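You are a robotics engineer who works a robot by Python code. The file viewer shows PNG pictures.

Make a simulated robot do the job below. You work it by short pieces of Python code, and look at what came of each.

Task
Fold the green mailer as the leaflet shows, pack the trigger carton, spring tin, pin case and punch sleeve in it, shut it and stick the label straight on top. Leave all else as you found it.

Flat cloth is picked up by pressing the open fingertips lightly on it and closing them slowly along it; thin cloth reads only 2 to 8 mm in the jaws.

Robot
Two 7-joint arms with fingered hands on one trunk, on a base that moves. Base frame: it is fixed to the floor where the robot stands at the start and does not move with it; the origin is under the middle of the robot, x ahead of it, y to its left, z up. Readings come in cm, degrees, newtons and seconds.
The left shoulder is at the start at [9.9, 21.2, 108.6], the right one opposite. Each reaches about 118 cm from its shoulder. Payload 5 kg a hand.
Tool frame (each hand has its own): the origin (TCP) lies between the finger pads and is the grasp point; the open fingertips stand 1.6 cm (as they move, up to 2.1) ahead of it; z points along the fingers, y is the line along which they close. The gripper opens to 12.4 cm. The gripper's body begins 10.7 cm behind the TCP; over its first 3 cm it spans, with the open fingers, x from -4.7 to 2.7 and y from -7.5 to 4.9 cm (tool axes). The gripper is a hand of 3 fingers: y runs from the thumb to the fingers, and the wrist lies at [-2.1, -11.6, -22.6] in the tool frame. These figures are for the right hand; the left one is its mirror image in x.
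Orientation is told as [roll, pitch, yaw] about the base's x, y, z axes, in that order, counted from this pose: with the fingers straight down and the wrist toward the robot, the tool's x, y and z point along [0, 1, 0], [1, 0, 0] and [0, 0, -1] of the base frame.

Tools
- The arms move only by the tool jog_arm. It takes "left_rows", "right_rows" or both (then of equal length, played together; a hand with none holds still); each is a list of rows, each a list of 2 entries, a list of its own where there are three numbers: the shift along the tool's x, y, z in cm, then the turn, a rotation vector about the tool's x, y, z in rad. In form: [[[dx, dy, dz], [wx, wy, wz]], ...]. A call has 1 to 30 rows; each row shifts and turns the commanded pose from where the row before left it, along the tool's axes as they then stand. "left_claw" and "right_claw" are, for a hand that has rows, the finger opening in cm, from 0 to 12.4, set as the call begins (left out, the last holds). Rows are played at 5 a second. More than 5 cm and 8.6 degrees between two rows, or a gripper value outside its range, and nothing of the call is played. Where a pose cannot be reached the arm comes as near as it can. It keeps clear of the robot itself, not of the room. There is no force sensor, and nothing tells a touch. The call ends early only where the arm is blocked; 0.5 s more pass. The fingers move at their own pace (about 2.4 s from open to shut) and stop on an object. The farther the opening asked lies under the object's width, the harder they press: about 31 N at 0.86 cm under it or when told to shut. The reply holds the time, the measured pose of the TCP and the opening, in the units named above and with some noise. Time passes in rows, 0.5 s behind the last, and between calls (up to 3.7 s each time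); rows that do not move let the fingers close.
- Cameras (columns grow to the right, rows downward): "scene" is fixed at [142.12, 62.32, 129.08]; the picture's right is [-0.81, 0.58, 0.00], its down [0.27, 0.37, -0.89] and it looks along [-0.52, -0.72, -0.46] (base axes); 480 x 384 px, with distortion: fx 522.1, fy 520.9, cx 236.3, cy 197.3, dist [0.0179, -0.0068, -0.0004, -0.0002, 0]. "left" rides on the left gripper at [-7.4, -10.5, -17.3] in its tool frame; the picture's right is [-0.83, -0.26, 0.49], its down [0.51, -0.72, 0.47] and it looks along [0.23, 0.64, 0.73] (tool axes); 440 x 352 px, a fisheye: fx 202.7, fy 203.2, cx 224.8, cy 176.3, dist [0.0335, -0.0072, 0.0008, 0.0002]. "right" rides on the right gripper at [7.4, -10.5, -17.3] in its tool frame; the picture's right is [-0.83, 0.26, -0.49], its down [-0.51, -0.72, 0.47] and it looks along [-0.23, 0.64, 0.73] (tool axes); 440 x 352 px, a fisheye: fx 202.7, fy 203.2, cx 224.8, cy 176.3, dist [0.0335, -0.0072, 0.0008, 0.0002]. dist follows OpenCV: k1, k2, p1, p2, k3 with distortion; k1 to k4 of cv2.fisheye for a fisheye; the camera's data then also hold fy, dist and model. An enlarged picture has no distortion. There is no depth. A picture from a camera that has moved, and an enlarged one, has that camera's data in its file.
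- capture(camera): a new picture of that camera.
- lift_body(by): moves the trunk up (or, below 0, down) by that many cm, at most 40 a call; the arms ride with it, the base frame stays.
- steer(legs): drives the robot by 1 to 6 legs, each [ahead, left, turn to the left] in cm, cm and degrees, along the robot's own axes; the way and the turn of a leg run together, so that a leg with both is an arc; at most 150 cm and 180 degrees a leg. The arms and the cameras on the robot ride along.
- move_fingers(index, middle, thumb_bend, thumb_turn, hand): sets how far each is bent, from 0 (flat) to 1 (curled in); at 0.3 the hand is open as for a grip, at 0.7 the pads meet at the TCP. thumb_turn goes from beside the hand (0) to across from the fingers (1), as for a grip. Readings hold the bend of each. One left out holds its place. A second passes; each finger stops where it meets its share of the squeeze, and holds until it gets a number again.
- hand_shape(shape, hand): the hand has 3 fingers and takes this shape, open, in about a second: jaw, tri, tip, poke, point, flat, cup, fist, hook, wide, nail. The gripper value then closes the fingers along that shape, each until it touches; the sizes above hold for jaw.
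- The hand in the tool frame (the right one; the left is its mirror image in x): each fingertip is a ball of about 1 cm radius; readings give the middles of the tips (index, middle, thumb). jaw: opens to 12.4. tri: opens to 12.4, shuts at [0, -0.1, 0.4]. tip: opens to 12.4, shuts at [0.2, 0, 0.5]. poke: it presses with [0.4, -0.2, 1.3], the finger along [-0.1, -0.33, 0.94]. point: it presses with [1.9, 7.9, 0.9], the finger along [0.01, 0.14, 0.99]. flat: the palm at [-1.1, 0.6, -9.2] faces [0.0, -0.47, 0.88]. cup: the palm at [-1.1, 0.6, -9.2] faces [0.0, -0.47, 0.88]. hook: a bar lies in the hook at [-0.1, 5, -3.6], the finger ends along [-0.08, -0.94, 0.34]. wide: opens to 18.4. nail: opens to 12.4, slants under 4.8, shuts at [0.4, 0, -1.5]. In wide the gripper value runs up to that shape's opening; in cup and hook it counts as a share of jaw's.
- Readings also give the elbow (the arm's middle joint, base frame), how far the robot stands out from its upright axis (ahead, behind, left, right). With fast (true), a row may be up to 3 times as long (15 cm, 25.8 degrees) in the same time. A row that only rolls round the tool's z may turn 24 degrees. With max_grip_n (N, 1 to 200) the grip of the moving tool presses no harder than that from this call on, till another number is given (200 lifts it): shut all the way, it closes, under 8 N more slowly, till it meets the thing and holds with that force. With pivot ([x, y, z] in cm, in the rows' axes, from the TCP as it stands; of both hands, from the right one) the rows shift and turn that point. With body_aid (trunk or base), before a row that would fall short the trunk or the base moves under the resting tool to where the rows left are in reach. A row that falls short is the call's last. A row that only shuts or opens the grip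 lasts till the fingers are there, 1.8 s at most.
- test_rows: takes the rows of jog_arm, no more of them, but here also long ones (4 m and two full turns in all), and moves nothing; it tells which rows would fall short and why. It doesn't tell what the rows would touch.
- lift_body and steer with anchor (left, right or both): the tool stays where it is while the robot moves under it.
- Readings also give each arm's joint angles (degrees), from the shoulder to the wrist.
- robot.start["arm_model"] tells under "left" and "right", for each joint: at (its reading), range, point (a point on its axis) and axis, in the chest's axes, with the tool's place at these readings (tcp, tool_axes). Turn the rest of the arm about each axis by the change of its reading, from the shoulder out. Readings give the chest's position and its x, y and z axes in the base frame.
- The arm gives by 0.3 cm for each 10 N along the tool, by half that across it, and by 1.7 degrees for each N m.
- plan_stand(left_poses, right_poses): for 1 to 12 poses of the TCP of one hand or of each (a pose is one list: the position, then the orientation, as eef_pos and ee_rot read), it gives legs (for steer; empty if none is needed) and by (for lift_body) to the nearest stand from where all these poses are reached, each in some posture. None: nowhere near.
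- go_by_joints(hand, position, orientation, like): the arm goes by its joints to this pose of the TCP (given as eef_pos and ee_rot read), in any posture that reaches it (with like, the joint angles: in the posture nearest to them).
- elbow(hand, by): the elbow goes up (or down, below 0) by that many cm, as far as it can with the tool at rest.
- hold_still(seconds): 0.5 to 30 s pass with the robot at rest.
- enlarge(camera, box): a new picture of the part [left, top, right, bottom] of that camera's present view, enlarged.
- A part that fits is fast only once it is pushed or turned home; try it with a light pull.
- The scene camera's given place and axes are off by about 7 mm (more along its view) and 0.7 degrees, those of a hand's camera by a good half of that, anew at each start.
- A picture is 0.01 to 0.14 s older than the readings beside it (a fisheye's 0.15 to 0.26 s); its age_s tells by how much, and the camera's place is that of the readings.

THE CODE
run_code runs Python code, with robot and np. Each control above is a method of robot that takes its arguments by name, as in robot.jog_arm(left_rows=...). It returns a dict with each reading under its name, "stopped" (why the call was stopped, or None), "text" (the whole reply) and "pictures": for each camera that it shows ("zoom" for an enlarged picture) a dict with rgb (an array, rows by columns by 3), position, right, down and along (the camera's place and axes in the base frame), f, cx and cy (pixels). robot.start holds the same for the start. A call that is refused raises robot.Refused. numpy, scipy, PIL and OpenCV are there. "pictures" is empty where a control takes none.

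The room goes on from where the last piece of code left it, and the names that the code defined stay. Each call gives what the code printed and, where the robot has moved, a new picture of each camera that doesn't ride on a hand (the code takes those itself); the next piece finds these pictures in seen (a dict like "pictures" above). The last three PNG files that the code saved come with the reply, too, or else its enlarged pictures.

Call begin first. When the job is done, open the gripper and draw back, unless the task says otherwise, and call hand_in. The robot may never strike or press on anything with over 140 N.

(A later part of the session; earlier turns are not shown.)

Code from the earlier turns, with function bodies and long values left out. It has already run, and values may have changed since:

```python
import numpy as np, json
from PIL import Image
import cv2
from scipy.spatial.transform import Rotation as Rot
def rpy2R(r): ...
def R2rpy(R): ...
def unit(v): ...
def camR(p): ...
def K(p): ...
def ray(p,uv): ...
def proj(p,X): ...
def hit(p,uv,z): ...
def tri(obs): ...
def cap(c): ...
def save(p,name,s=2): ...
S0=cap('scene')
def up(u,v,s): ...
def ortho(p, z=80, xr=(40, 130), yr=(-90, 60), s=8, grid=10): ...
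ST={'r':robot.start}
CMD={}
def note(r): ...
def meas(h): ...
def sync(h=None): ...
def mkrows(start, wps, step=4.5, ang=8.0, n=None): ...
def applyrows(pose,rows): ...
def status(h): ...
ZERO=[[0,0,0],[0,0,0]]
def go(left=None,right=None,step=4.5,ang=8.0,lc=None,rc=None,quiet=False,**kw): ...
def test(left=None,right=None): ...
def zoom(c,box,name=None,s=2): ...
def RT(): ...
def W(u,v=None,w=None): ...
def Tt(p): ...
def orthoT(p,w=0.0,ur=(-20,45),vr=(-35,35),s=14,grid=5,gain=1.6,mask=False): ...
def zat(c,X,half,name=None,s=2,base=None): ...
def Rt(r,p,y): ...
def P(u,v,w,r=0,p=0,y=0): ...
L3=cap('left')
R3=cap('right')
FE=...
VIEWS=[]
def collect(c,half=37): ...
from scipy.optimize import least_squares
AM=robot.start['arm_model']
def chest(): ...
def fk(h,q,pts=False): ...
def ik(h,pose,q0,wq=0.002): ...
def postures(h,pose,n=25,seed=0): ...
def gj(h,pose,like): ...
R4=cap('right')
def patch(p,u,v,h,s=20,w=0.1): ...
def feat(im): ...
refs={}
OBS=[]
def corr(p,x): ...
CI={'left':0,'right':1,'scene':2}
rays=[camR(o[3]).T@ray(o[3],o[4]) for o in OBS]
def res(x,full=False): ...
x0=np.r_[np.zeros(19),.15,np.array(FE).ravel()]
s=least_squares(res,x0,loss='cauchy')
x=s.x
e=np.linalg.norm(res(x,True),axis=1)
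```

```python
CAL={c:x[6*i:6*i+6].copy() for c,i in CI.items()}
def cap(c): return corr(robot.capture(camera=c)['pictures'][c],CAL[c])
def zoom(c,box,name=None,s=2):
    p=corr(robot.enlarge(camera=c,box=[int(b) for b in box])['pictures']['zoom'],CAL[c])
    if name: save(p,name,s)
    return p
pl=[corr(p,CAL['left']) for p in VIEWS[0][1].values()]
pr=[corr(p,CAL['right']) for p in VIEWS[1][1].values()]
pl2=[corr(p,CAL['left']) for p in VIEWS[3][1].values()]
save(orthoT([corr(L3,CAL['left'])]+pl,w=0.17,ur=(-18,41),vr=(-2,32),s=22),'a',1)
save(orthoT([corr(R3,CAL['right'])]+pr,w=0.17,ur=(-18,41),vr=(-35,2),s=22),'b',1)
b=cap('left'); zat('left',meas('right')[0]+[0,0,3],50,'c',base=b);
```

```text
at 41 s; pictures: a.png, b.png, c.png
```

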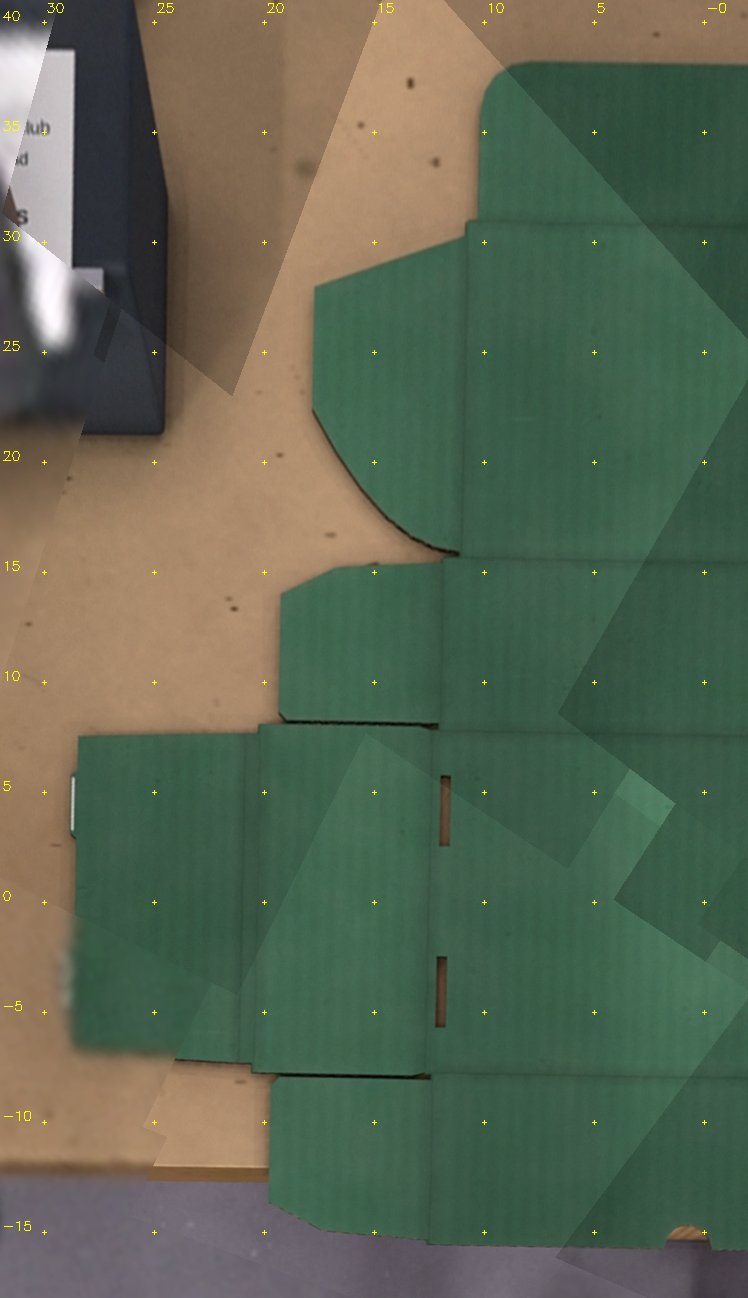

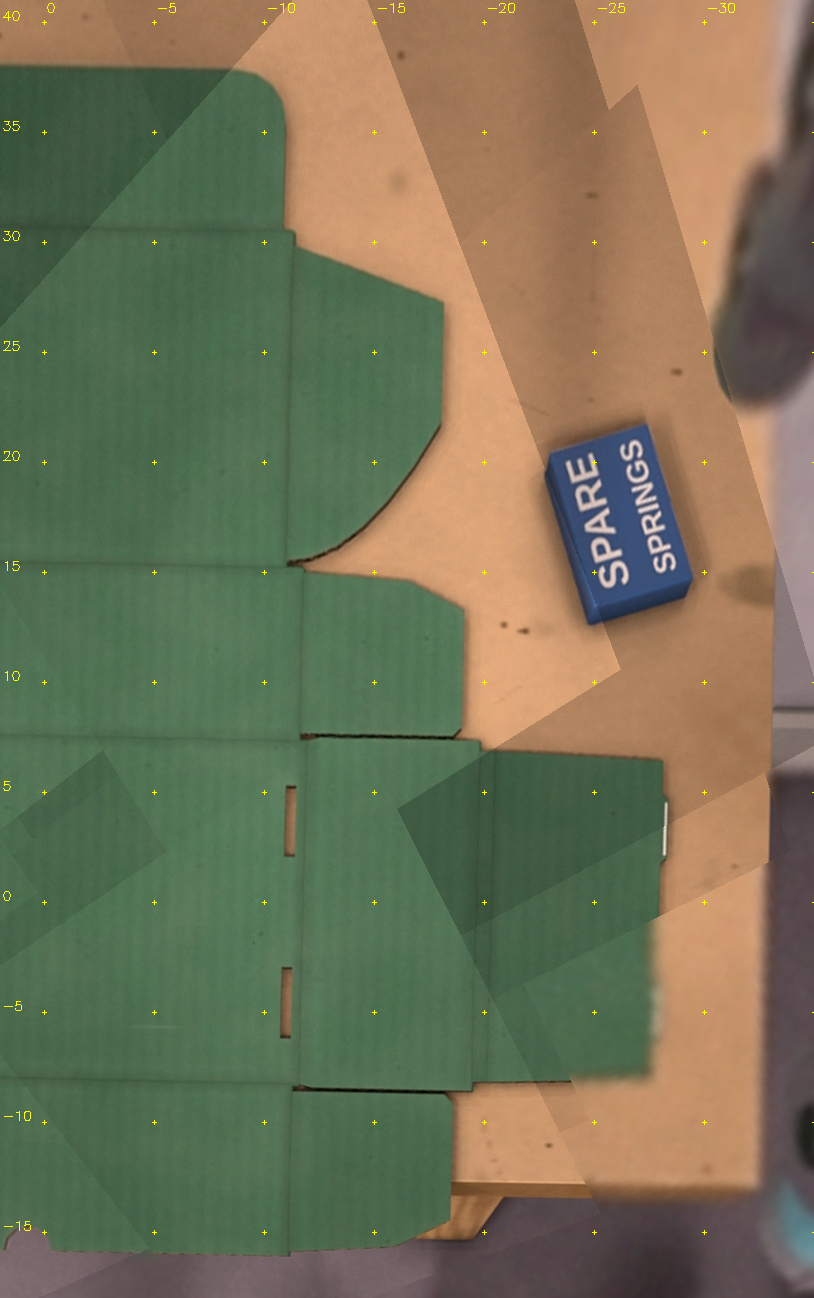

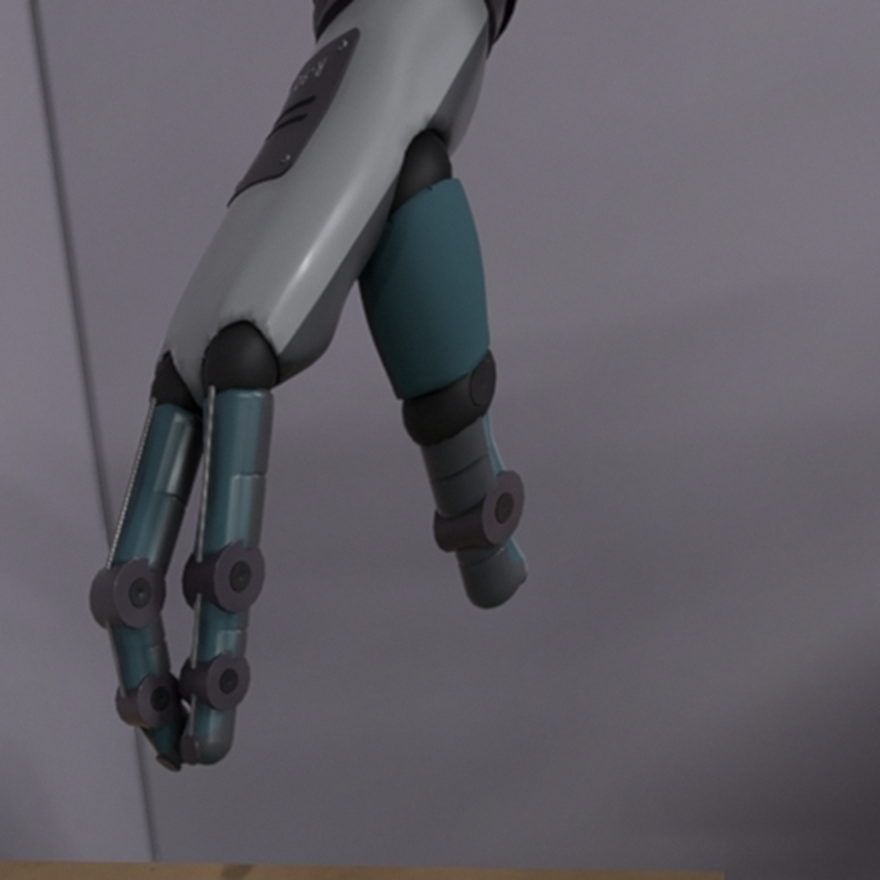

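```python
T0=W(-0.205,0.365,0); TH=np.radians(-17.48); print(T0)
go(right=P(8,-8,20,0,0,0))
def orthoPlane(p,o,ex,ey,xr,yr,s=20,grid=2,gain=1.5):
    # plane through o, image right = ex, image up = ey
    xs=xr[0]+np.arange(int((xr[1]-xr[0])*s))/s; ys=yr[1]-np.arange(int((yr[1]-yr[0])*s))/s
    X,Y=np.meshgrid(xs,ys); Pp=o+X.ravel()[:,None]*ex+Y.ravel()[:,None]*ey
    im=np.zeros(X.shape+(3,),np.uint8)
    for q in (p if isinstance(p,list) else [p]):
        uv=proj(q,Pp).reshape(X.shape+(2,)).astype(np.float32)
        a=cv2.remap(q['rgb'],uv[...,0],uv[...,1],cv2.INTER_CUBIC); H,Wd=q['rgb'].shape[:2]
        m=(uv[...,0]>1)&(uv[...,0]<Wd-2)&(uv[...,1]>1)&(uv[...,1]<H-2); im[m]=a[m]
    im=np.clip(im*float(gain),0,255).astype(np.uint8)
    if grid:
        gx=np.arange(np.ceil(xr[0]/grid)*grid,xr[1]+.01,grid); gy=np.arange(np.ceil(yr[0]/grid)*grid,yr[1]+.01,grid)
        for x_ in gx:
            c=int(round((x_-xr[0])*s)); cv2.putText(im,'%g'%x_,(c-6,10),0,0.35,(255,255,0),1)
            for y_ in gy: cv2.drawMarker(im,(c,int(round((yr[1]-y_)*s))),(255,255,0),cv2.MARKER_CROSS,3,1)
        for y_ in gy: cv2.putText(im,'%g'%y_,(1,int(round((yr[1]-y_)*s))+3),0,0.35,(255,255,0),1)
    return im
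save(cap('left'),'a')
```

```text
[ 69.51 -37.29  80.  ]
right pos [ 74.78 -47.39  99.9 ] rpy [  0.2   0.1 -17.4] err [ 0.05 -0.06 -0.1 ] aerr [0.22 0.04 0.08] w 12.4 elbow [ 27.82 -72.37 117.85]
at 44 s; pictures: scene, a.png
```

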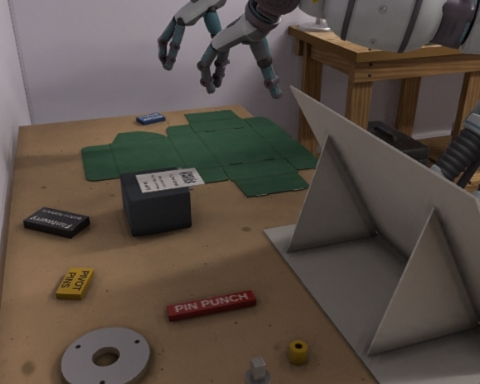

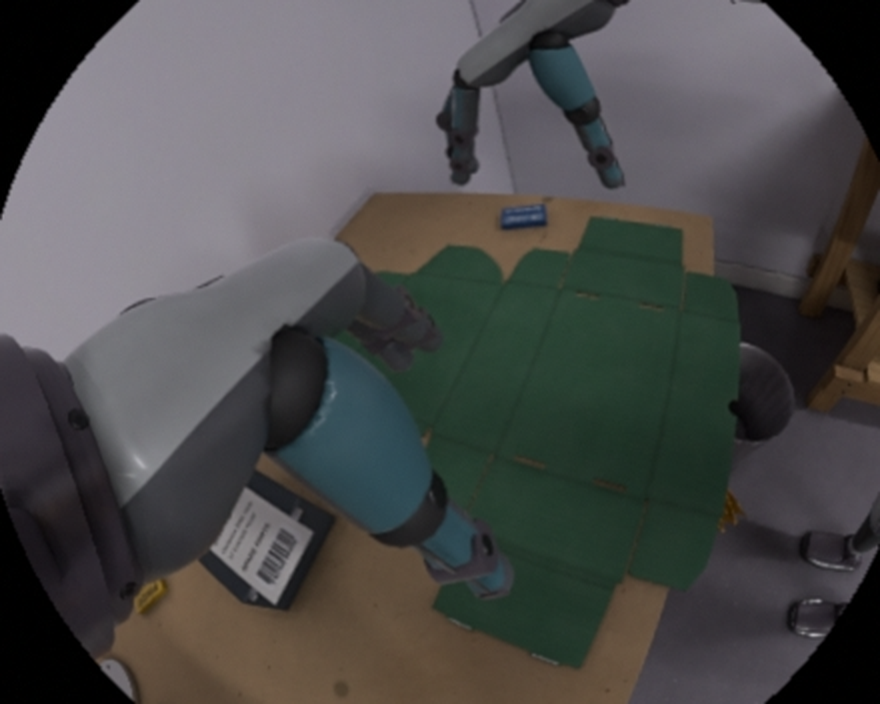

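```python
go(right=P(6,-8,12,0,0,0),left=P(5,20,14,-20,-10,-55))
def handview(h='right',c='left',s=16,yr=(-12,16),zr=(-20,4)):
    p,R=meas(h); b=cap(c)
    zs=[zat(c,p+R@np.array([0,y,z]),48,base=b) for y,z in ((-4,-12),(7,-10),(-4,-2),(7,-2))]
    return orthoPlane([b]+zs,p,R[:,1],-R[:,2],yr,(-zr[1],-zr[0]),s)
def hs(h,shape):
    r=note(robot.hand_shape(shape=shape,hand=h)); return r
def tips(h): r=ST['r']; print(h,r[h+'_shape'],r[h+'_gripper_width'],r[h+'_bend'],r[h+'_fingertips'])
def claw(h,w,n=2,**kw):
    return note(robot.jog_arm(**{h+'_rows':[ZERO]*n,h+'_claw':w},**kw))
ims=[]
for sh,w in [('jaw',None),('jaw',0),('nail',4),('nail',0),('poke',None),('point',None),('flat',None),('hook',None),('tip',0)]:
    hs('right',sh)
    if w is not None: claw('right',w)
    note(robot.hold_still(seconds=0.6))
    tips('right'); im=handview(); cv2.putText(im,f'{sh} {w}',(250,30),0,0.7,(255,255,255),2); ims.append(im)
save(np.vstack([np.hstack(ims[i:i+3]) for i in (0,3,6)]),'a',1)
```

```text
left pos [ 80.31 -19.53  93.97] rpy [-19.9 -10.1 -72.3] err [ 0.03  0.19 -0.03] aerr [-0.07 -0.12  0.2 ] w 12.39 elbow [ 49.93  24.45 108.7 ]
right pos [ 72.92 -46.55  91.8 ] rpy [ -0.2   0.1 -17.6] err [ 0.09  0.17 -0.2 ] aerr [-0.16  0.16 -0.12] w 12.4 elbow [ 26.69 -72.82 113.78]
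right jaw 12.4 [0.3, 0.3, 0.3, 0.97] [[0.95, 7.1, 0.42], [-1.59, 7.18, 0.53], [-0.02, -7.21, 0.21]]
right jaw 0.0 [0.71, 0.71, 0.73, 1.0] [[0.79, 0.29, 0.48], [-1.53, 0.38, 0.41], [-0.29, -0.25, 0.15]]
right nail 4.01 [0.68, 0.93, 0.5, 1.0] [[0.43, 3.03, -1.54], [-1.32, -0.47, -5.68], [0.28, -3.09, -1.65]]
right nail 0.01 [0.76, 0.98, 0.55, 1.0] [[0.73, 0.45, -1.52], [-1.31, -0.41, -6.74], [0.28, -0.91, -1.68]]
right poke 0.01 [0.71, 0.93, 1.0, 1.0] [[0.5, 0.06, 0.4], [-1.28, -0.44, -5.66], [0.92, -0.45, -5.04]]
right point 0.01 [0.28, 1.0, 0.99, 0.86] [[1.93, 7.78, 0.05], [-1.33, -0.95, -7.0], [2.3, 3.67, -3.24]]
right flat 11.9 [0.0, 0.0, 0.32, 0.0] [[1.64, 11.89, -3.02], [-1.49, 13.09, -2.43], [5.18, 6.93, -5.86]]
right hook 4.0 [0.59, 0.52, 0.75, 0.13] [[1.28, 4.22, -1.98], [-1.48, 4.63, -1.37], [6.21, 5.93, -5.06]]
right tip 0.01 [0.7, 1.0, 0.7, 1.0] [[0.41, 0.44, 0.53], [-1.19, -0.39, -6.94], [-0.29, -0.86, 0.33]]
at 80 s; pictures: scene, a.png
```

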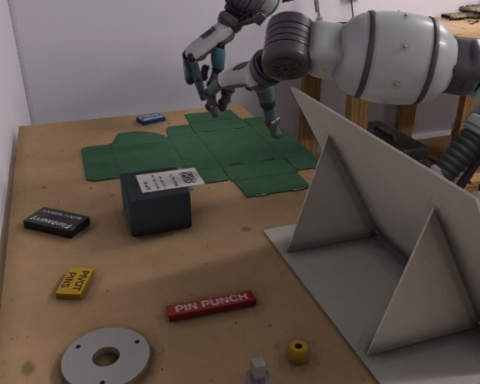

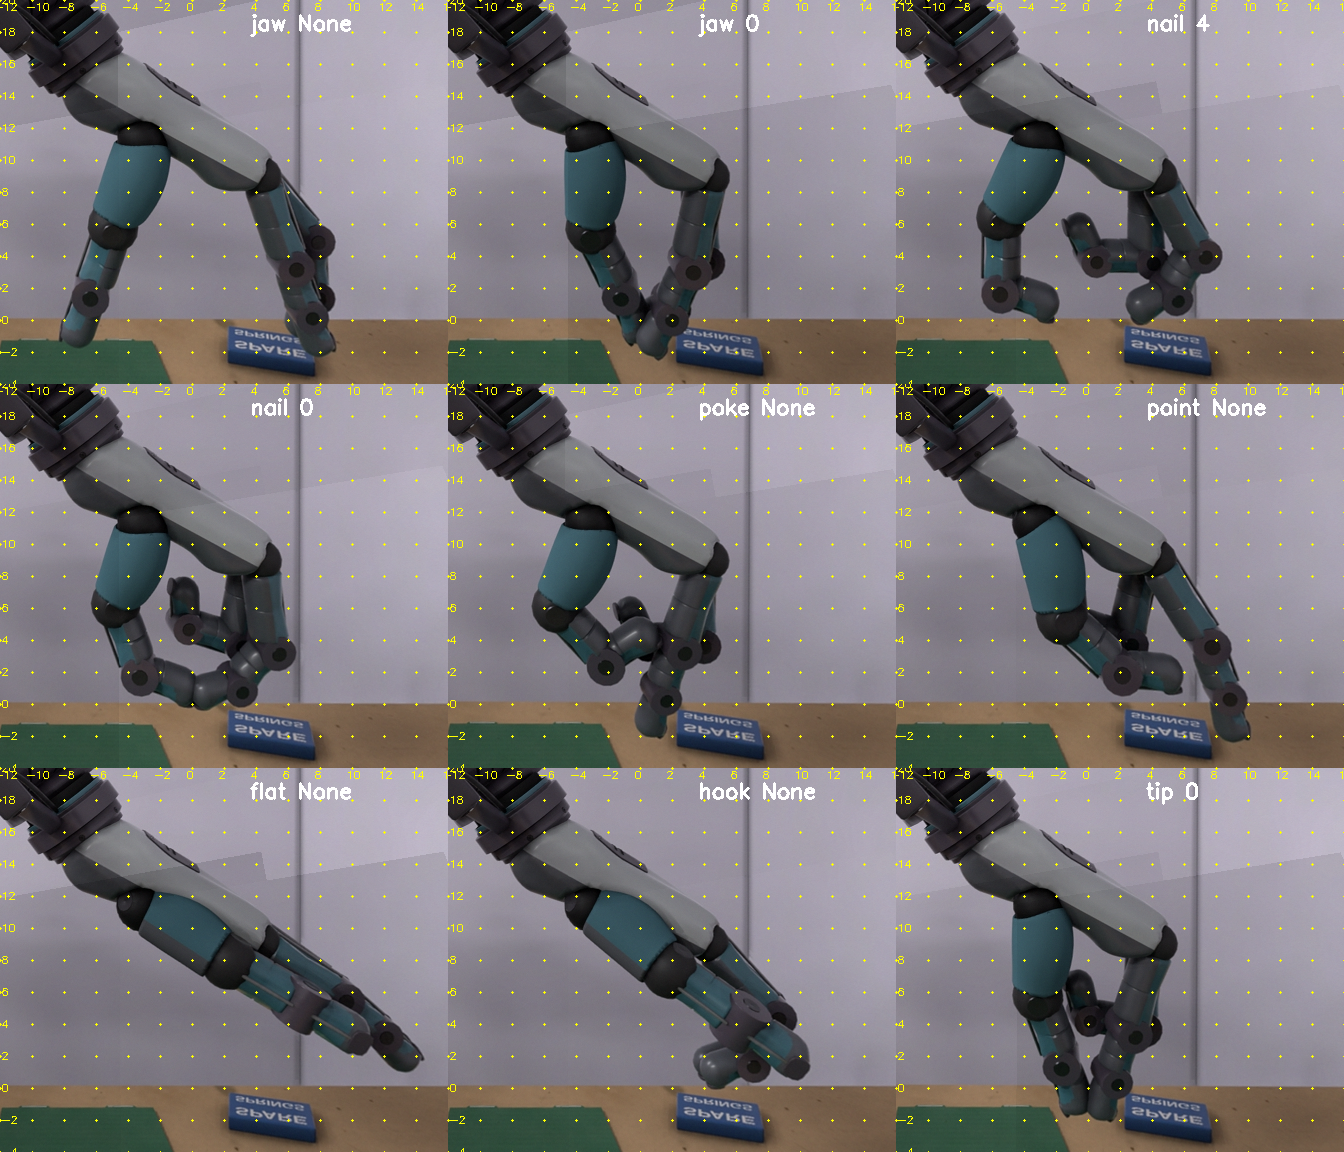

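```python
LEAF=[np.array([-9.8,41.2,0.3]),np.array([3.8,42.2,28.4])]
def segd(a,b,c,d):
    t=np.linspace(0,1,25)[:,None]; A=a+t*(b-a); B=c+t*(d-c)
    return np.min(np.linalg.norm(A[:,None]-B[None],axis=2))
def leafclear(q=None):
    p,R,pp=fk('left',ST['r']['left_joint angles'] if q is None else q,True); e,w=Tt(pp[3]),Tt(pp[5])
    top=[LEAF[1],LEAF[1]+[0,42,0]]
    return round(min(segd(e,w,*LEAF),segd(e,w,*top),segd(w,Tt(p),*LEAF)),1)
print(leafclear())
def mir(h,t): t=np.array(t,float); return t*[-1,1,1] if h=='left' else t
def TP(t,u,v,w,r=0,p=0,y=0):
    R=Rt(r,p,y); return (W(u,v,w)-R@np.array(t,float),R)
def tipsT(h):
    p,R=meas(h); return Tt(p+np.array(ST['r'][h+'_fingertips'])@R.T)
def status(h):
    r=ST['r']; p,R=meas(h); e=(p-CMD[h][0])@RT()
    a=np.degrees(Rot.from_matrix(R@CMD[h][1].T).as_rotvec())@RT()
    print(h,'T',Tt(p),'rpy',R2rpy(RT().T@R).round(1),'err',e,'aerr',a.round(1),'w',r[h+'_gripper_width'],'tips',tipsT(h).round(2).tolist(),'elb',Tt(r[h+'_elbow']).round(), ('leaf %.1f'%leafclear()) if h=='left' else '')
def chk(h,poses):
    q=np.array(ST['r'][h+'_joint angles']); lo,hi=np.array(AM[h]['range']).T
    for ps in poses:
        q,e=ik(h,ps,q); print(h,'e %.1f'%e,q.round(),'margin',np.min(np.minimum(q-lo,hi-q)).round(),'elb',Tt(fk(h,q,True)[2][3]).round(),leafclear(q) if h=='left' else '')
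FL=np.array([-1.49,13.09,-2.43])
chk('left',[P(-2,0,10,0,0,-70),P(-2,0,2,0,0,-90)])
chk('right',[TP(FL,-20,-3,10,0,-10,0),TP(FL,-20,-3,-2,0,-20,0),TP(FL,-13.7,-3,-1.2,0,-20,0),TP(FL,-8.8,-3,6,0,-20,0)])
```

```text
5.1
left e 0.0 [ 95.  35. -70.  95.  82. -61. -17.] margin 49.0 elb [-32.  46.  28.] 24.3
left e 0.0 [ 90.  30. -70.  84.  92. -65. -47.] margin 50.0 elb [-32.  42.  24.] 21.7
right e 1.9 [  75.   33.  -85.  144.    4. -112.   87.] margin 0.0 elb [-39. -45.  15.] 
right e 0.0 [  68.   37. -101.  133.  -23.  -98.   96.] margin 11.0 elb [-44. -47.  12.] 
right e 0.0 [ 72.  38. -97. 129. -17. -93.  95.] margin 15.0 elb [-42. -48.  14.] 
right e 0.0 [ 79.  38. -91. 131.  -7. -93.  91.] margin 13.0 elb [-39. -48.  18.]
at 80 s; pictures: none, as the robot has not moved
```

```python
go(right=P(-12,-22,16,0,-10,20))
go(left=[P(2,14,17,-15,-5,-55),P(-2,6,12,0,0,-70)])
_go=go
def go(left=None,right=None,lim=11,**kw):
    if left is not None:
        w=[left] if isinstance(left,tuple) else left
        q=np.array(ST['r']['left_joint angles']); prev=CMD['left']; mn=99
        for p1,R1 in w[::max(1,len(w)//5)]+[w[-1]]:
            R1=prev[1] if R1 is None else R1
            for t in (0.5,1):
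                Rm=prev[1]@Rot.from_rotvec(t*Rot.from_matrix(prev[1].T@R1).as_rotvec()).as_matrix()
                q,e=ik('left',(prev[0]+t*(p1-prev[0]),Rm),q); mn=min(mn,leafclear(q))
            prev=(p1,R1)
        if mn<lim: raise Exception('leaflet clearance %.1f'%mn)
    return _go(left=left,right=right,**kw)
hs('right','flat'); tips('right')
go(left=P(-1,0,4,0,0,-80),right=TP(FL,-21,-3,8,0,-15,20))
go(right=TP(FL,-19,-3,-2,0,-20,20))
save(cap('left'),'a');save(cap('right'),'b')
```

```text
right T [-12.11 -21.73  16.01] rpy [ -0.2 -10.1  20.3] err [-0.11  0.27  0.01] aerr [-0.2 -0.2  0.2] w 0.01 tips [[-11.61, -21.1, 15.71], [-13.17, -23.34, 21.87], [-12.8, -22.27, 15.46]] elb [-51. -65.  38.] 
left T [-2.    6.22 11.91] rpy [  0.1  -0.3 -70. ] err [ 0.    0.22 -0.09] aerr [-0.2 -0.2 -0. ] w 12.39 tips [[-0.44, -0.77, 11.56], [2.02, 0.06, 11.47], [-4.44, 12.92, 11.65]] elb [-34.  50.  30.] leaf 22.6
right flat 11.91 [0.04, 0.02, 0.33, 0.19] [[1.42, 11.36, -2.32], [-1.47, 12.7, -1.92], [5.67, 6.63, -5.72]]
left T [-1.39  1.87  6.11] rpy [ -0.1   0.  -76.9] err [-0.39  1.87  2.11] aerr [-0.   0.1  3.1] w 12.39 tips [[-0.69, -5.26, 5.72], [1.85, -4.73, 5.63], [-3.02, 8.81, 5.89]] elb [-32.  46.  28.] leaf 22.2
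right T [-23.55 -12.71   7.93] rpy [  0.1 -12.7  20.2] err [ 9.25 -7.    5.67] aerr [-0.7  2.2  0.2] w 11.91 tips [[-13.84, -7.39, 13.5], [-11.58, -9.9, 13.16], [-20.18, -5.98, 15.12]] elb [-49. -63.  32.] 
right T [-21.63 -12.65  -3.37] rpy [  0.2 -17.8  20.2] err [ 8.65 -7.13  5.39] aerr [-0.6  2.1  0.2] w 11.91 tips [[-12.52, -7.56, 3.2], [-10.15, -10.03, 2.92], [-18.88, -6.16, 4.29]] elb [-50. -62.  25.]
at 87 s; pictures: scene, a.png, b.png
```

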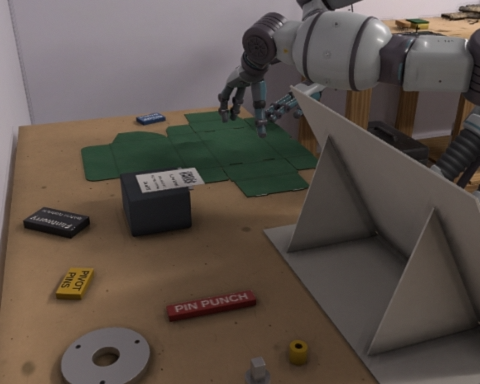

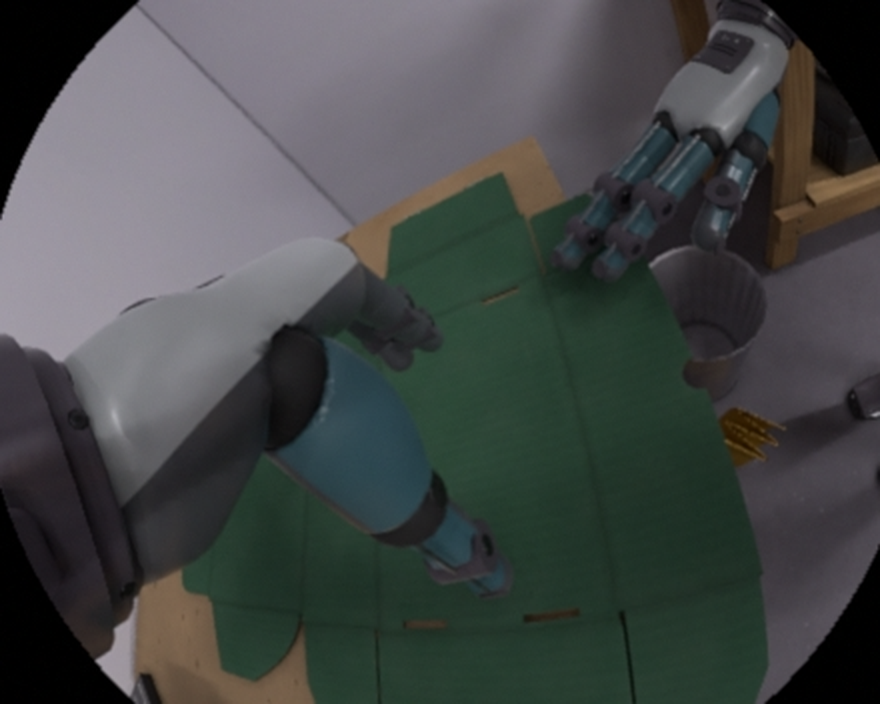

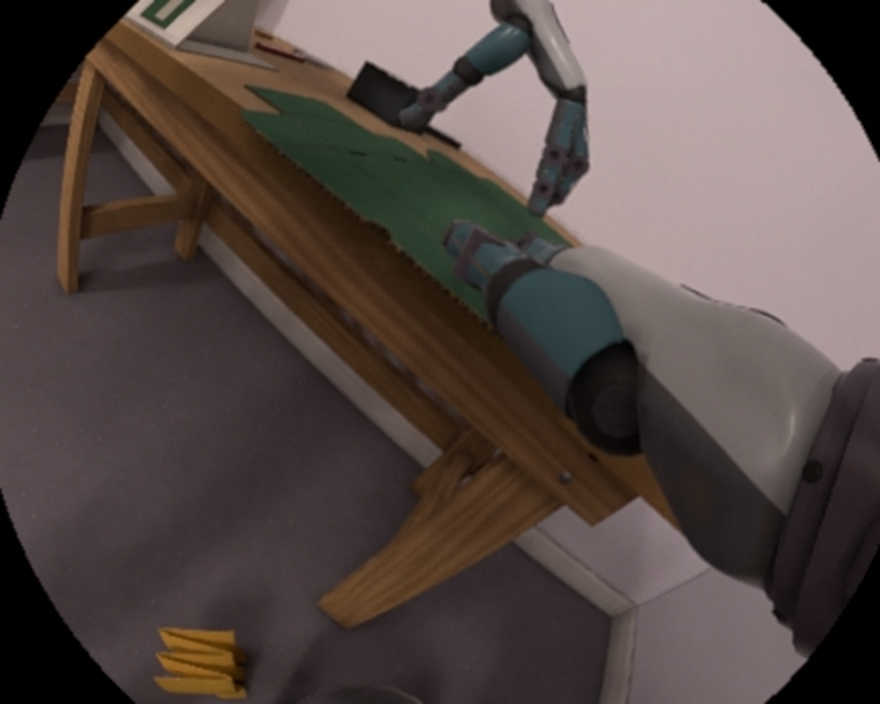

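```python
print(ST['r']['text']); print(ST['r'].keys())
sync()
def _go(left=None,right=None,step=4.5,ang=8.0,lc=None,rc=None,quiet=False,tol=1.2,**kw):
    Wp={}
    for h,w in (('left',left),('right',right)):
        if w is None: continue
        if isinstance(w,tuple): w=[w]
        Wp[h]=[(np.array(p,float),CMD[h][1] if R is None else R) for p,R in w]
    n=None
    if len(Wp)==2 and len(Wp['left'])==len(Wp['right']):
        n=[max(len(mkrows(CMD[h] if i==0 else Wp[h][i-1],[Wp[h][i]],step,ang)) for h in Wp) for i in range(len(Wp['left']))]
    rows={h:mkrows(CMD[h],Wp[h],step,ang,n) for h in Wp}
    N=max(len(v) for v in rows.values())
    for h in rows: rows[h]+= [ZERO]*(N-len(rows[h]))
    t=robot.test_rows(**{h+'_rows':rows[h][:30] for h in rows})
    if not t['text'].startswith('every row is in reach'): raise Exception('TEST: '+t['text'])
    for i in range(0,N,30):
        a={h+'_rows':rows[h][i:i+30] for h in rows}
        if i==0:
            if lc is not None: a['left_claw']=lc
            if rc is not None: a['right_claw']=rc
        r=note(robot.jog_arm(**a,**kw))
        for h in rows: CMD[h]=applyrows(CMD[h],rows[h][i:i+30])
        bad=r.get('stopped') or any(np.linalg.norm(meas(h)[0]-CMD[h][0])>tol for h in rows)
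        odd=[l for l in r['text'].split('\n') if l.split(':')[0] not in robot.start and 'joints allow' not in l]
        if odd: print('TEXT:',odd)
        if bad:
            for h in rows: status(h); sync(h)
            raise Exception('move fell short or was stopped')
    if not quiet:
        for h in rows: status(h)
    return True
test(right=[TP(FL,-13,-9,8,0,-18,20),TP(FL,-19,-5,5,0,-20,20),TP(FL,-19,-3,-2,0,-20,20)]);
```

```text
time_s: 87.4
left_eef_pos: [68.74, -35.08, 86.11]
left_ee_rot: [-0.1, -0.1, -94.4]
left_gripper_width: 12.39
left_shape: jaw
left_bend: [0.3, 0.3, 0.3, 0.97]
left_fingertips: [[-0.93, 7.1, 0.39], [1.67, 7.16, 0.48], [-0.01, -7.13, 0.22]]
left_joint angles: [94.7, 35.3, -73.2, 90.2, 88.8, -59.7, -29.8]
left_elbow: [52.9, 16.22, 107.46]
right_eef_pos: [45.07, -42.86, 76.63]
right_ee_rot: [0.2, -17.8, 2.7]
right_gripper_width: 11.91
right_shape: flat
right_bend: [0.0, 0.0, 0.32, 0.0]
right_fingertips: [[1.64, 11.83, -3.1], [-1.49, 13.05, -2.42], [5.16, 6.93, -5.8]]
right_joint angles: [76.3, 61.8, -89.7, 133.6, -5.2, -55.5, 79.8]
right_elbow: [2.92, -80.84, 105.45]
right joints allow a turn about the tool's z of: [70.0, -70.0]
trunk travel left (down, up): [-42.5, 13.9]
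robot x, y, heading: [-4.35, -14.33, -17.3]
stands out: [82.0, 26.2, 55.1, 69.2]
chest position: [0.9, -15.9, 123.82]
chest axes: [[0.8435, -0.2621, -0.4688], [0.2968, 0.955, 0.0001], [0.4476, -0.1392, 0.8833]]
dict_keys(['stopped', 'text', 'time_s', 'left_eef_pos', 'left_ee_rot', 'left_gripper_width', 'left_shape', 'left_bend', 'left_fingertips', 'left_joint angles', 'left_elbow', 'right_eef_pos', 'right_ee_rot', 'right_gripper_width', 'right_shape', 'right_bend', 'right_fingertips', 'right_joint angles', 'right_elbow', "right joints allow a turn about the tool's z of", 'trunk travel left (down, up)', 'robot x, y, heading', 'stands out', 'chest position', 'chest axes', 'pictures'])
every row is in reach
right fingertips at the last pose, as now bent (base frame): [[49.0, -31.5, 78.4], [50.4, -34.5, 78.1], [43.2, -28.1, 79.2]]
at 87 s; pictures: scene
```

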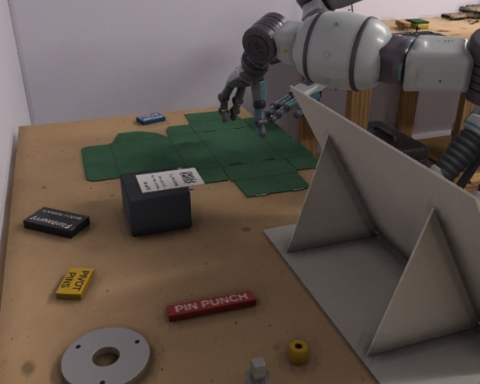

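```python
go(right=[TP(FL,-13,-9,6,0,-18,20),TP(FL,-18.5,-5,4,0,-20,20),TP(FL,-18.5,-3,-2,0,-20,20)])
go(left=P(-1,0,2.4,0,0,-80))
for w in (2.0,1.8,1.6,1.4):
    go(left=P(-1,0,w,0,0,-80)); tips('left')
```

```text
right T [-29.78  -5.58  -8.66] rpy [ -0.3 -19.7  19.7] err [ 0.   -0.06  0.1 ] aerr [-0.4  0.2 -0.4] w 11.91 tips [[-20.84, -0.62, -1.76], [-18.49, -3.11, -1.98], [-27.22, 0.85, -0.89]] elb [-50. -57.  18.] 
left T [-0.77 -0.13  2.48] rpy [  0.1  -0.2 -80.1] err [ 0.23 -0.13  0.08] aerr [-0.2 -0.1 -0.1] w 12.39 tips [[-0.47, -7.28, 2.11], [2.1, -6.89, 2.03], [-2.01, 6.9, 2.24]] elb [-31.  44.  26.] leaf 21.8
left T [-0.8  -0.07  2.23] rpy [  0.1  -0.3 -80. ] err [ 0.2  -0.07  0.23] aerr [-0.3 -0.2 -0. ] w 12.39 tips [[-0.49, -7.23, 1.88], [2.09, -6.84, 1.79], [-2.05, 6.95, 1.97]] elb [-31.  44.  26.] leaf 21.7
left jaw 12.39 [0.3, 0.3, 0.3, 0.97] [[-0.93, 7.1, 0.39], [1.67, 7.16, 0.48], [-0.01, -7.13, 0.22]]
left T [-0.95 -0.12  1.97] rpy [  0.1  -0.3 -80.1] err [ 0.05 -0.12  0.17] aerr [-0.3 -0.2 -0.1] w 12.39 tips [[-0.65, -7.28, 1.62], [1.92, -6.89, 1.53], [-2.19, 6.9, 1.71]] elb [-32.  44.  26.] leaf 21.8
left jaw 12.39 [0.3, 0.3, 0.3, 0.97] [[-0.93, 7.1, 0.39], [1.67, 7.16, 0.48], [-0.01, -7.13, 0.22]]
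left T [-0.87 -0.02  1.96] rpy [  0.1  -0.3 -80. ] err [ 0.13 -0.02  0.36] aerr [-0.3 -0.2 -0. ] w 12.39 tips [[-0.55, -7.18, 1.61], [2.02, -6.78, 1.52], [-2.11, 7.0, 1.7]] elb [-32.  44.  26.] leaf 21.7
left jaw 12.39 [0.3, 0.3, 0.3, 0.97] [[-0.93, 7.1, 0.39], [1.67, 7.16, 0.48], [-0.01, -7.13, 0.22]]
left T [-0.81  0.05  1.8 ] rpy [  0.1  -0.3 -80.1] err [0.19 0.05 0.4 ] aerr [-0.3 -0.2 -0.1] w 12.39 tips [[-0.51, -7.1, 1.45], [2.07, -6.72, 1.36], [-2.04, 7.07, 1.54]] elb [-32.  44.  26.] leaf 21.7
left jaw 12.39 [0.3, 0.3, 0.3, 0.97] [[-0.93, 7.1, 0.39], [1.67, 7.16, 0.48], [-0.01, -7.13, 0.22]]
at 93 s; pictures: scene
```

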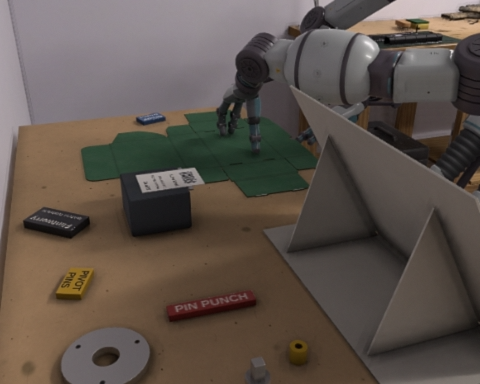

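```python
def avg(h,n=6):
    ps=[]
    for _ in range(n):
        r=robot.capture(camera=h); ps.append(r[h+'_eef_pos'] if h+'_eef_pos' in r else None)
    ps=np.array(ps); return Tt(ps.mean(0)),ps.std(0)
print(avg('left'))
t=tipsT('left')
def mark(p,pts,r=1.0,s=2,col=(255,0,0)):
    im=np.array(Image.fromarray(p['rgb']).resize((int(p['rgb'].shape[1]*s),int(p['rgb'].shape[0]*s)),Image.LANCZOS))
    for X in pts:
        uv=proj(p,W(X)); d=(W(X)-p['position'])@p['along']; c=tuple(int(round((a+.5)*s-.5)) for a in uv)
        cv2.circle(im,c,max(1,int(r*p['f']/d*s)),col,1)
    return im
a=mark(zat('right',W(t[1]),20),t); b=mark(zat('right',W(t[2]),20),t)
save(np.hstack([a,b]),'a',0.75)
save(mark(zat('scene',W(t.mean(0)),40),t),'b',1)
```

```text
Traceback (most recent call last):
  File "code26", line 7, in <module>
    print(avg('left'))
          ~~~^^^^^^^^
  File "code26", line 6, in avg
    ps=np.array(ps); return Tt(ps.mean(0)),ps.std(0)
                               ~~~~~~~^^^
TypeError: unsupported operand type(s) for +: 'NoneType' and 'NoneType'
at 93 s; pictures: none, as the robot has not moved
```

```python
def avg(h,n=4):
    ps=[]
    for _ in range(n):
        r=note(robot.hold_still(seconds=0.5)); ps.append(r[h+'_eef_pos'])
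    ps=np.array(ps); ST['r']=dict(r); ST['r'][h+'_eef_pos']=ps.mean(0); return Tt(ps.mean(0)),ps.std(0)
print(avg('left',6))
t=tipsT('left')
def mark(p,pts,r=1.0,s=2,col=(255,0,0)):
    im=np.array(Image.fromarray(p['rgb']).resize((int(p['rgb'].shape[1]*s),int(p['rgb'].shape[0]*s)),Image.LANCZOS))
    for X in pts:
        uv=proj(p,W(X)); d=(W(X)-p['position'])@p['along']; c=tuple(int(round((a+.5)*s-.5)) for a in uv)
        cv2.circle(im,c,max(1,int(r*p['f']/d*s)),col,1)
    return im
a=mark(zat('right',W(t[1]),20),t); b=mark(zat('right',W(t[2]),20),t)
save(np.hstack([a,b]),'a',0.75)
save(mark(zat('scene',W(t.mean(0)),40),t),'b',1)
```

```text
(array([-0.85,  0.03,  1.77]), array([0.06, 0.03, 0.01]))
at 96 s; pictures: scene, a.png, b.png
```

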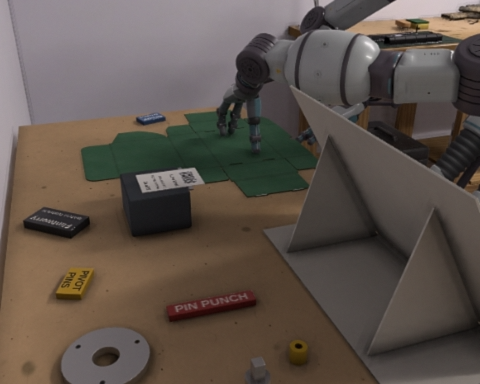

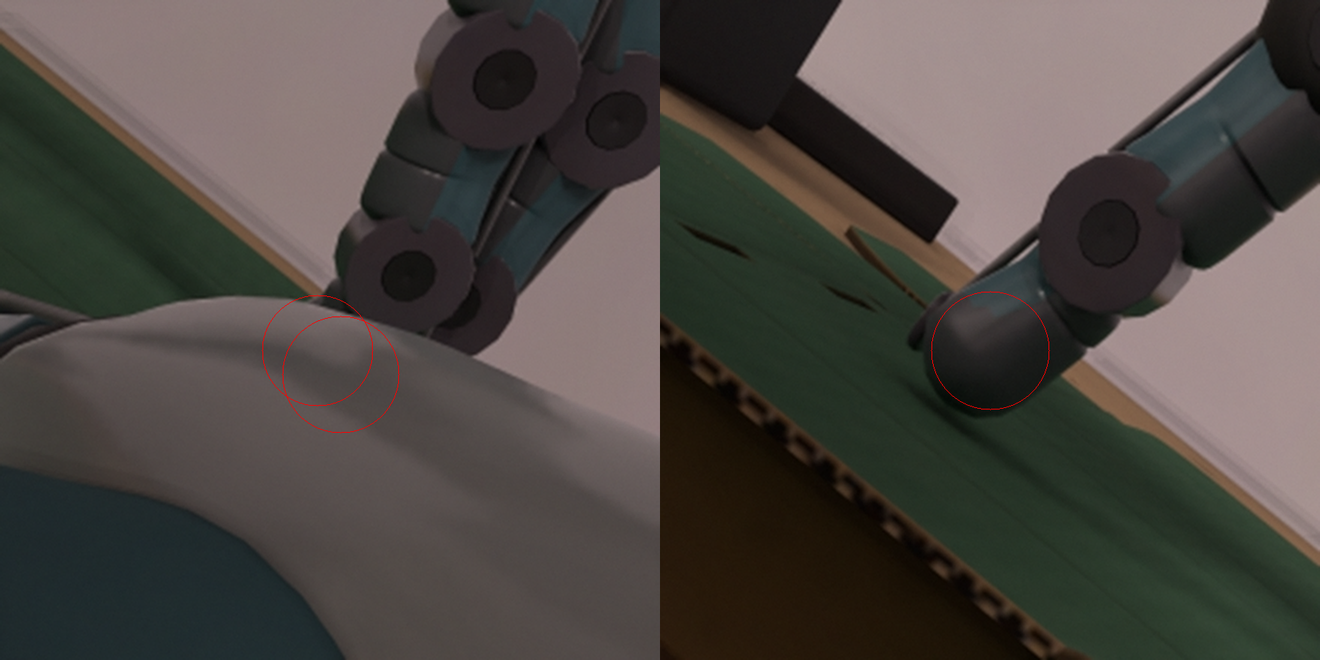

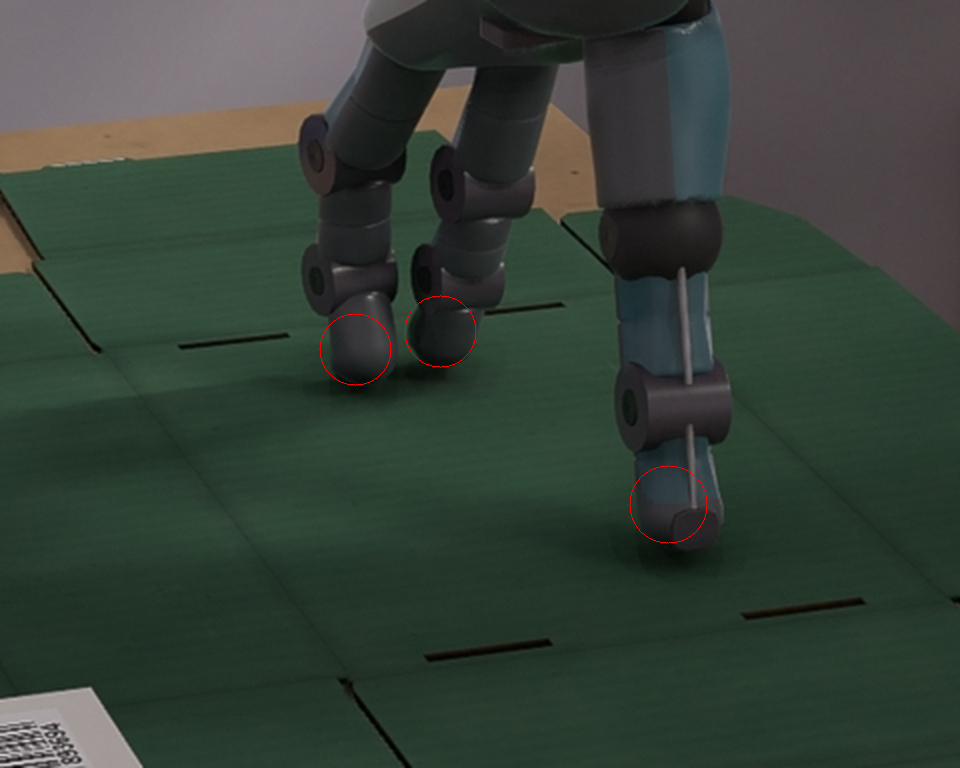

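```python
for w in (1.15,0.9,0.7):
    go(left=P(-1,0,w,0,0,-80)); tips('left')
```

```text
left T [-0.94 -0.06  1.77] rpy [  0.3  -0.8 -79.9] err [ 0.06 -0.06  0.62] aerr [-0.7 -0.4  0.1] w 12.39 tips [[-0.61, -7.22, 1.47], [1.96, -6.83, 1.4], [-2.2, 6.95, 1.45]] elb [-31.  44.  26.] leaf 21.8
left jaw 12.39 [0.3, 0.3, 0.3, 0.97] [[-0.93, 7.1, 0.39], [1.67, 7.16, 0.48], [-0.01, -7.13, 0.22]]
left T [-0.99  0.07  1.71] rpy [  0.5  -1.4 -80. ] err [0.01 0.07 0.81] aerr [-1.3 -0.7 -0. ] w 12.39 tips [[-0.67, -7.09, 1.49], [1.75, -6.71, 1.33], [-2.23, 7.08, 1.32]] elb [-32.  44.  25.] leaf 21.8
left jaw 12.39 [0.3, 0.3, 0.3, 0.97] [[-0.93, 7.1, 0.39], [1.52, 7.14, 0.57], [-0.01, -7.13, 0.22]]
left T [-0.97  0.06  1.66] rpy [  0.5  -1.5 -80. ] err [0.03 0.06 0.96] aerr [-1.4 -0.8 -0. ] w 12.37 tips [[-0.65, -7.1, 1.45], [1.77, -6.72, 1.29], [-2.19, 7.26, 1.23]] elb [-32.  44.  25.] leaf 21.6
left jaw 12.37 [0.3, 0.3, 0.3, 0.97] [[-0.93, 7.1, 0.39], [1.52, 7.14, 0.57], [0.04, -7.31, 0.24]]
at 98 s; pictures: scene
```

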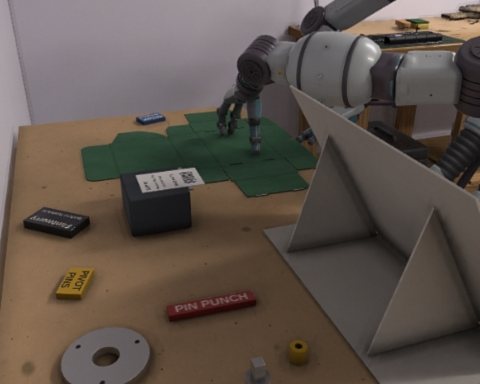

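```python
go(left=P(-1,0,1.2,0,0,-80))
def arcF(phi,R=6.2,off=1.2,hu=-7.75):
    a=np.radians(phi); return hu-R*np.cos(a)-off*np.sin(a), 0.1+R*np.sin(a)-off*np.cos(a)
wp=[TP(FL,-14.0,-3,-1.8,0,-20,20)]
for phi in range(0,91,10):
    u,w=arcF(phi); wp.append(TP(FL,u,-3,w,0,-20,20))
go(right=wp,step=1.5)
a=cap('left'); s1=zoom('scene',[190,90,330,202])
u,w=arcF(90)
go(right=[TP(FL,u-3,-3,w,0,-20,20),TP(FL,-19,-3,w,0,-20,20)],step=1.5)
note(robot.hold_still(seconds=1))
b=cap('left'); s2=zoom('scene',[190,90,330,202])
save(np.hstack([a['rgb'],b['rgb']]),'a',1.5); save(np.hstack([s1['rgb'],s2['rgb']]),'b',1.4)
```

```text
left T [-0.95  0.04  1.74] rpy [  0.3  -0.9 -80. ] err [0.05 0.04 0.54] aerr [-0.8 -0.5 -0. ] w 12.36 tips [[-0.63, -7.12, 1.46], [1.79, -6.74, 1.29], [-2.18, 7.24, 1.39]] elb [-32.  44.  25.] leaf 21.6
right T [-20.46  -5.61  -0.41] rpy [ -0.3 -20.   20. ] err [-0.23 -0.09  0.05] aerr [-0.3 -0.1 -0.1] w 11.91 tips [[-11.58, -0.62, 6.54], [-9.01, -2.99, 6.88], [-17.97, 0.81, 7.38]] elb [-45. -57.  22.] 
right T [-30.34  -5.52  -0.39] rpy [ -0.3 -20.2  19.7] err [-0.05  0.01  0.07] aerr [-0.2 -0.3 -0.4] w 11.91 tips [[-21.45, -0.58, 6.6], [-19.01, -3.03, 6.32], [-27.84, 0.89, 7.42]] elb [-49. -58.  20.]
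at 106 s; pictures: scene, a.png, b.png
```

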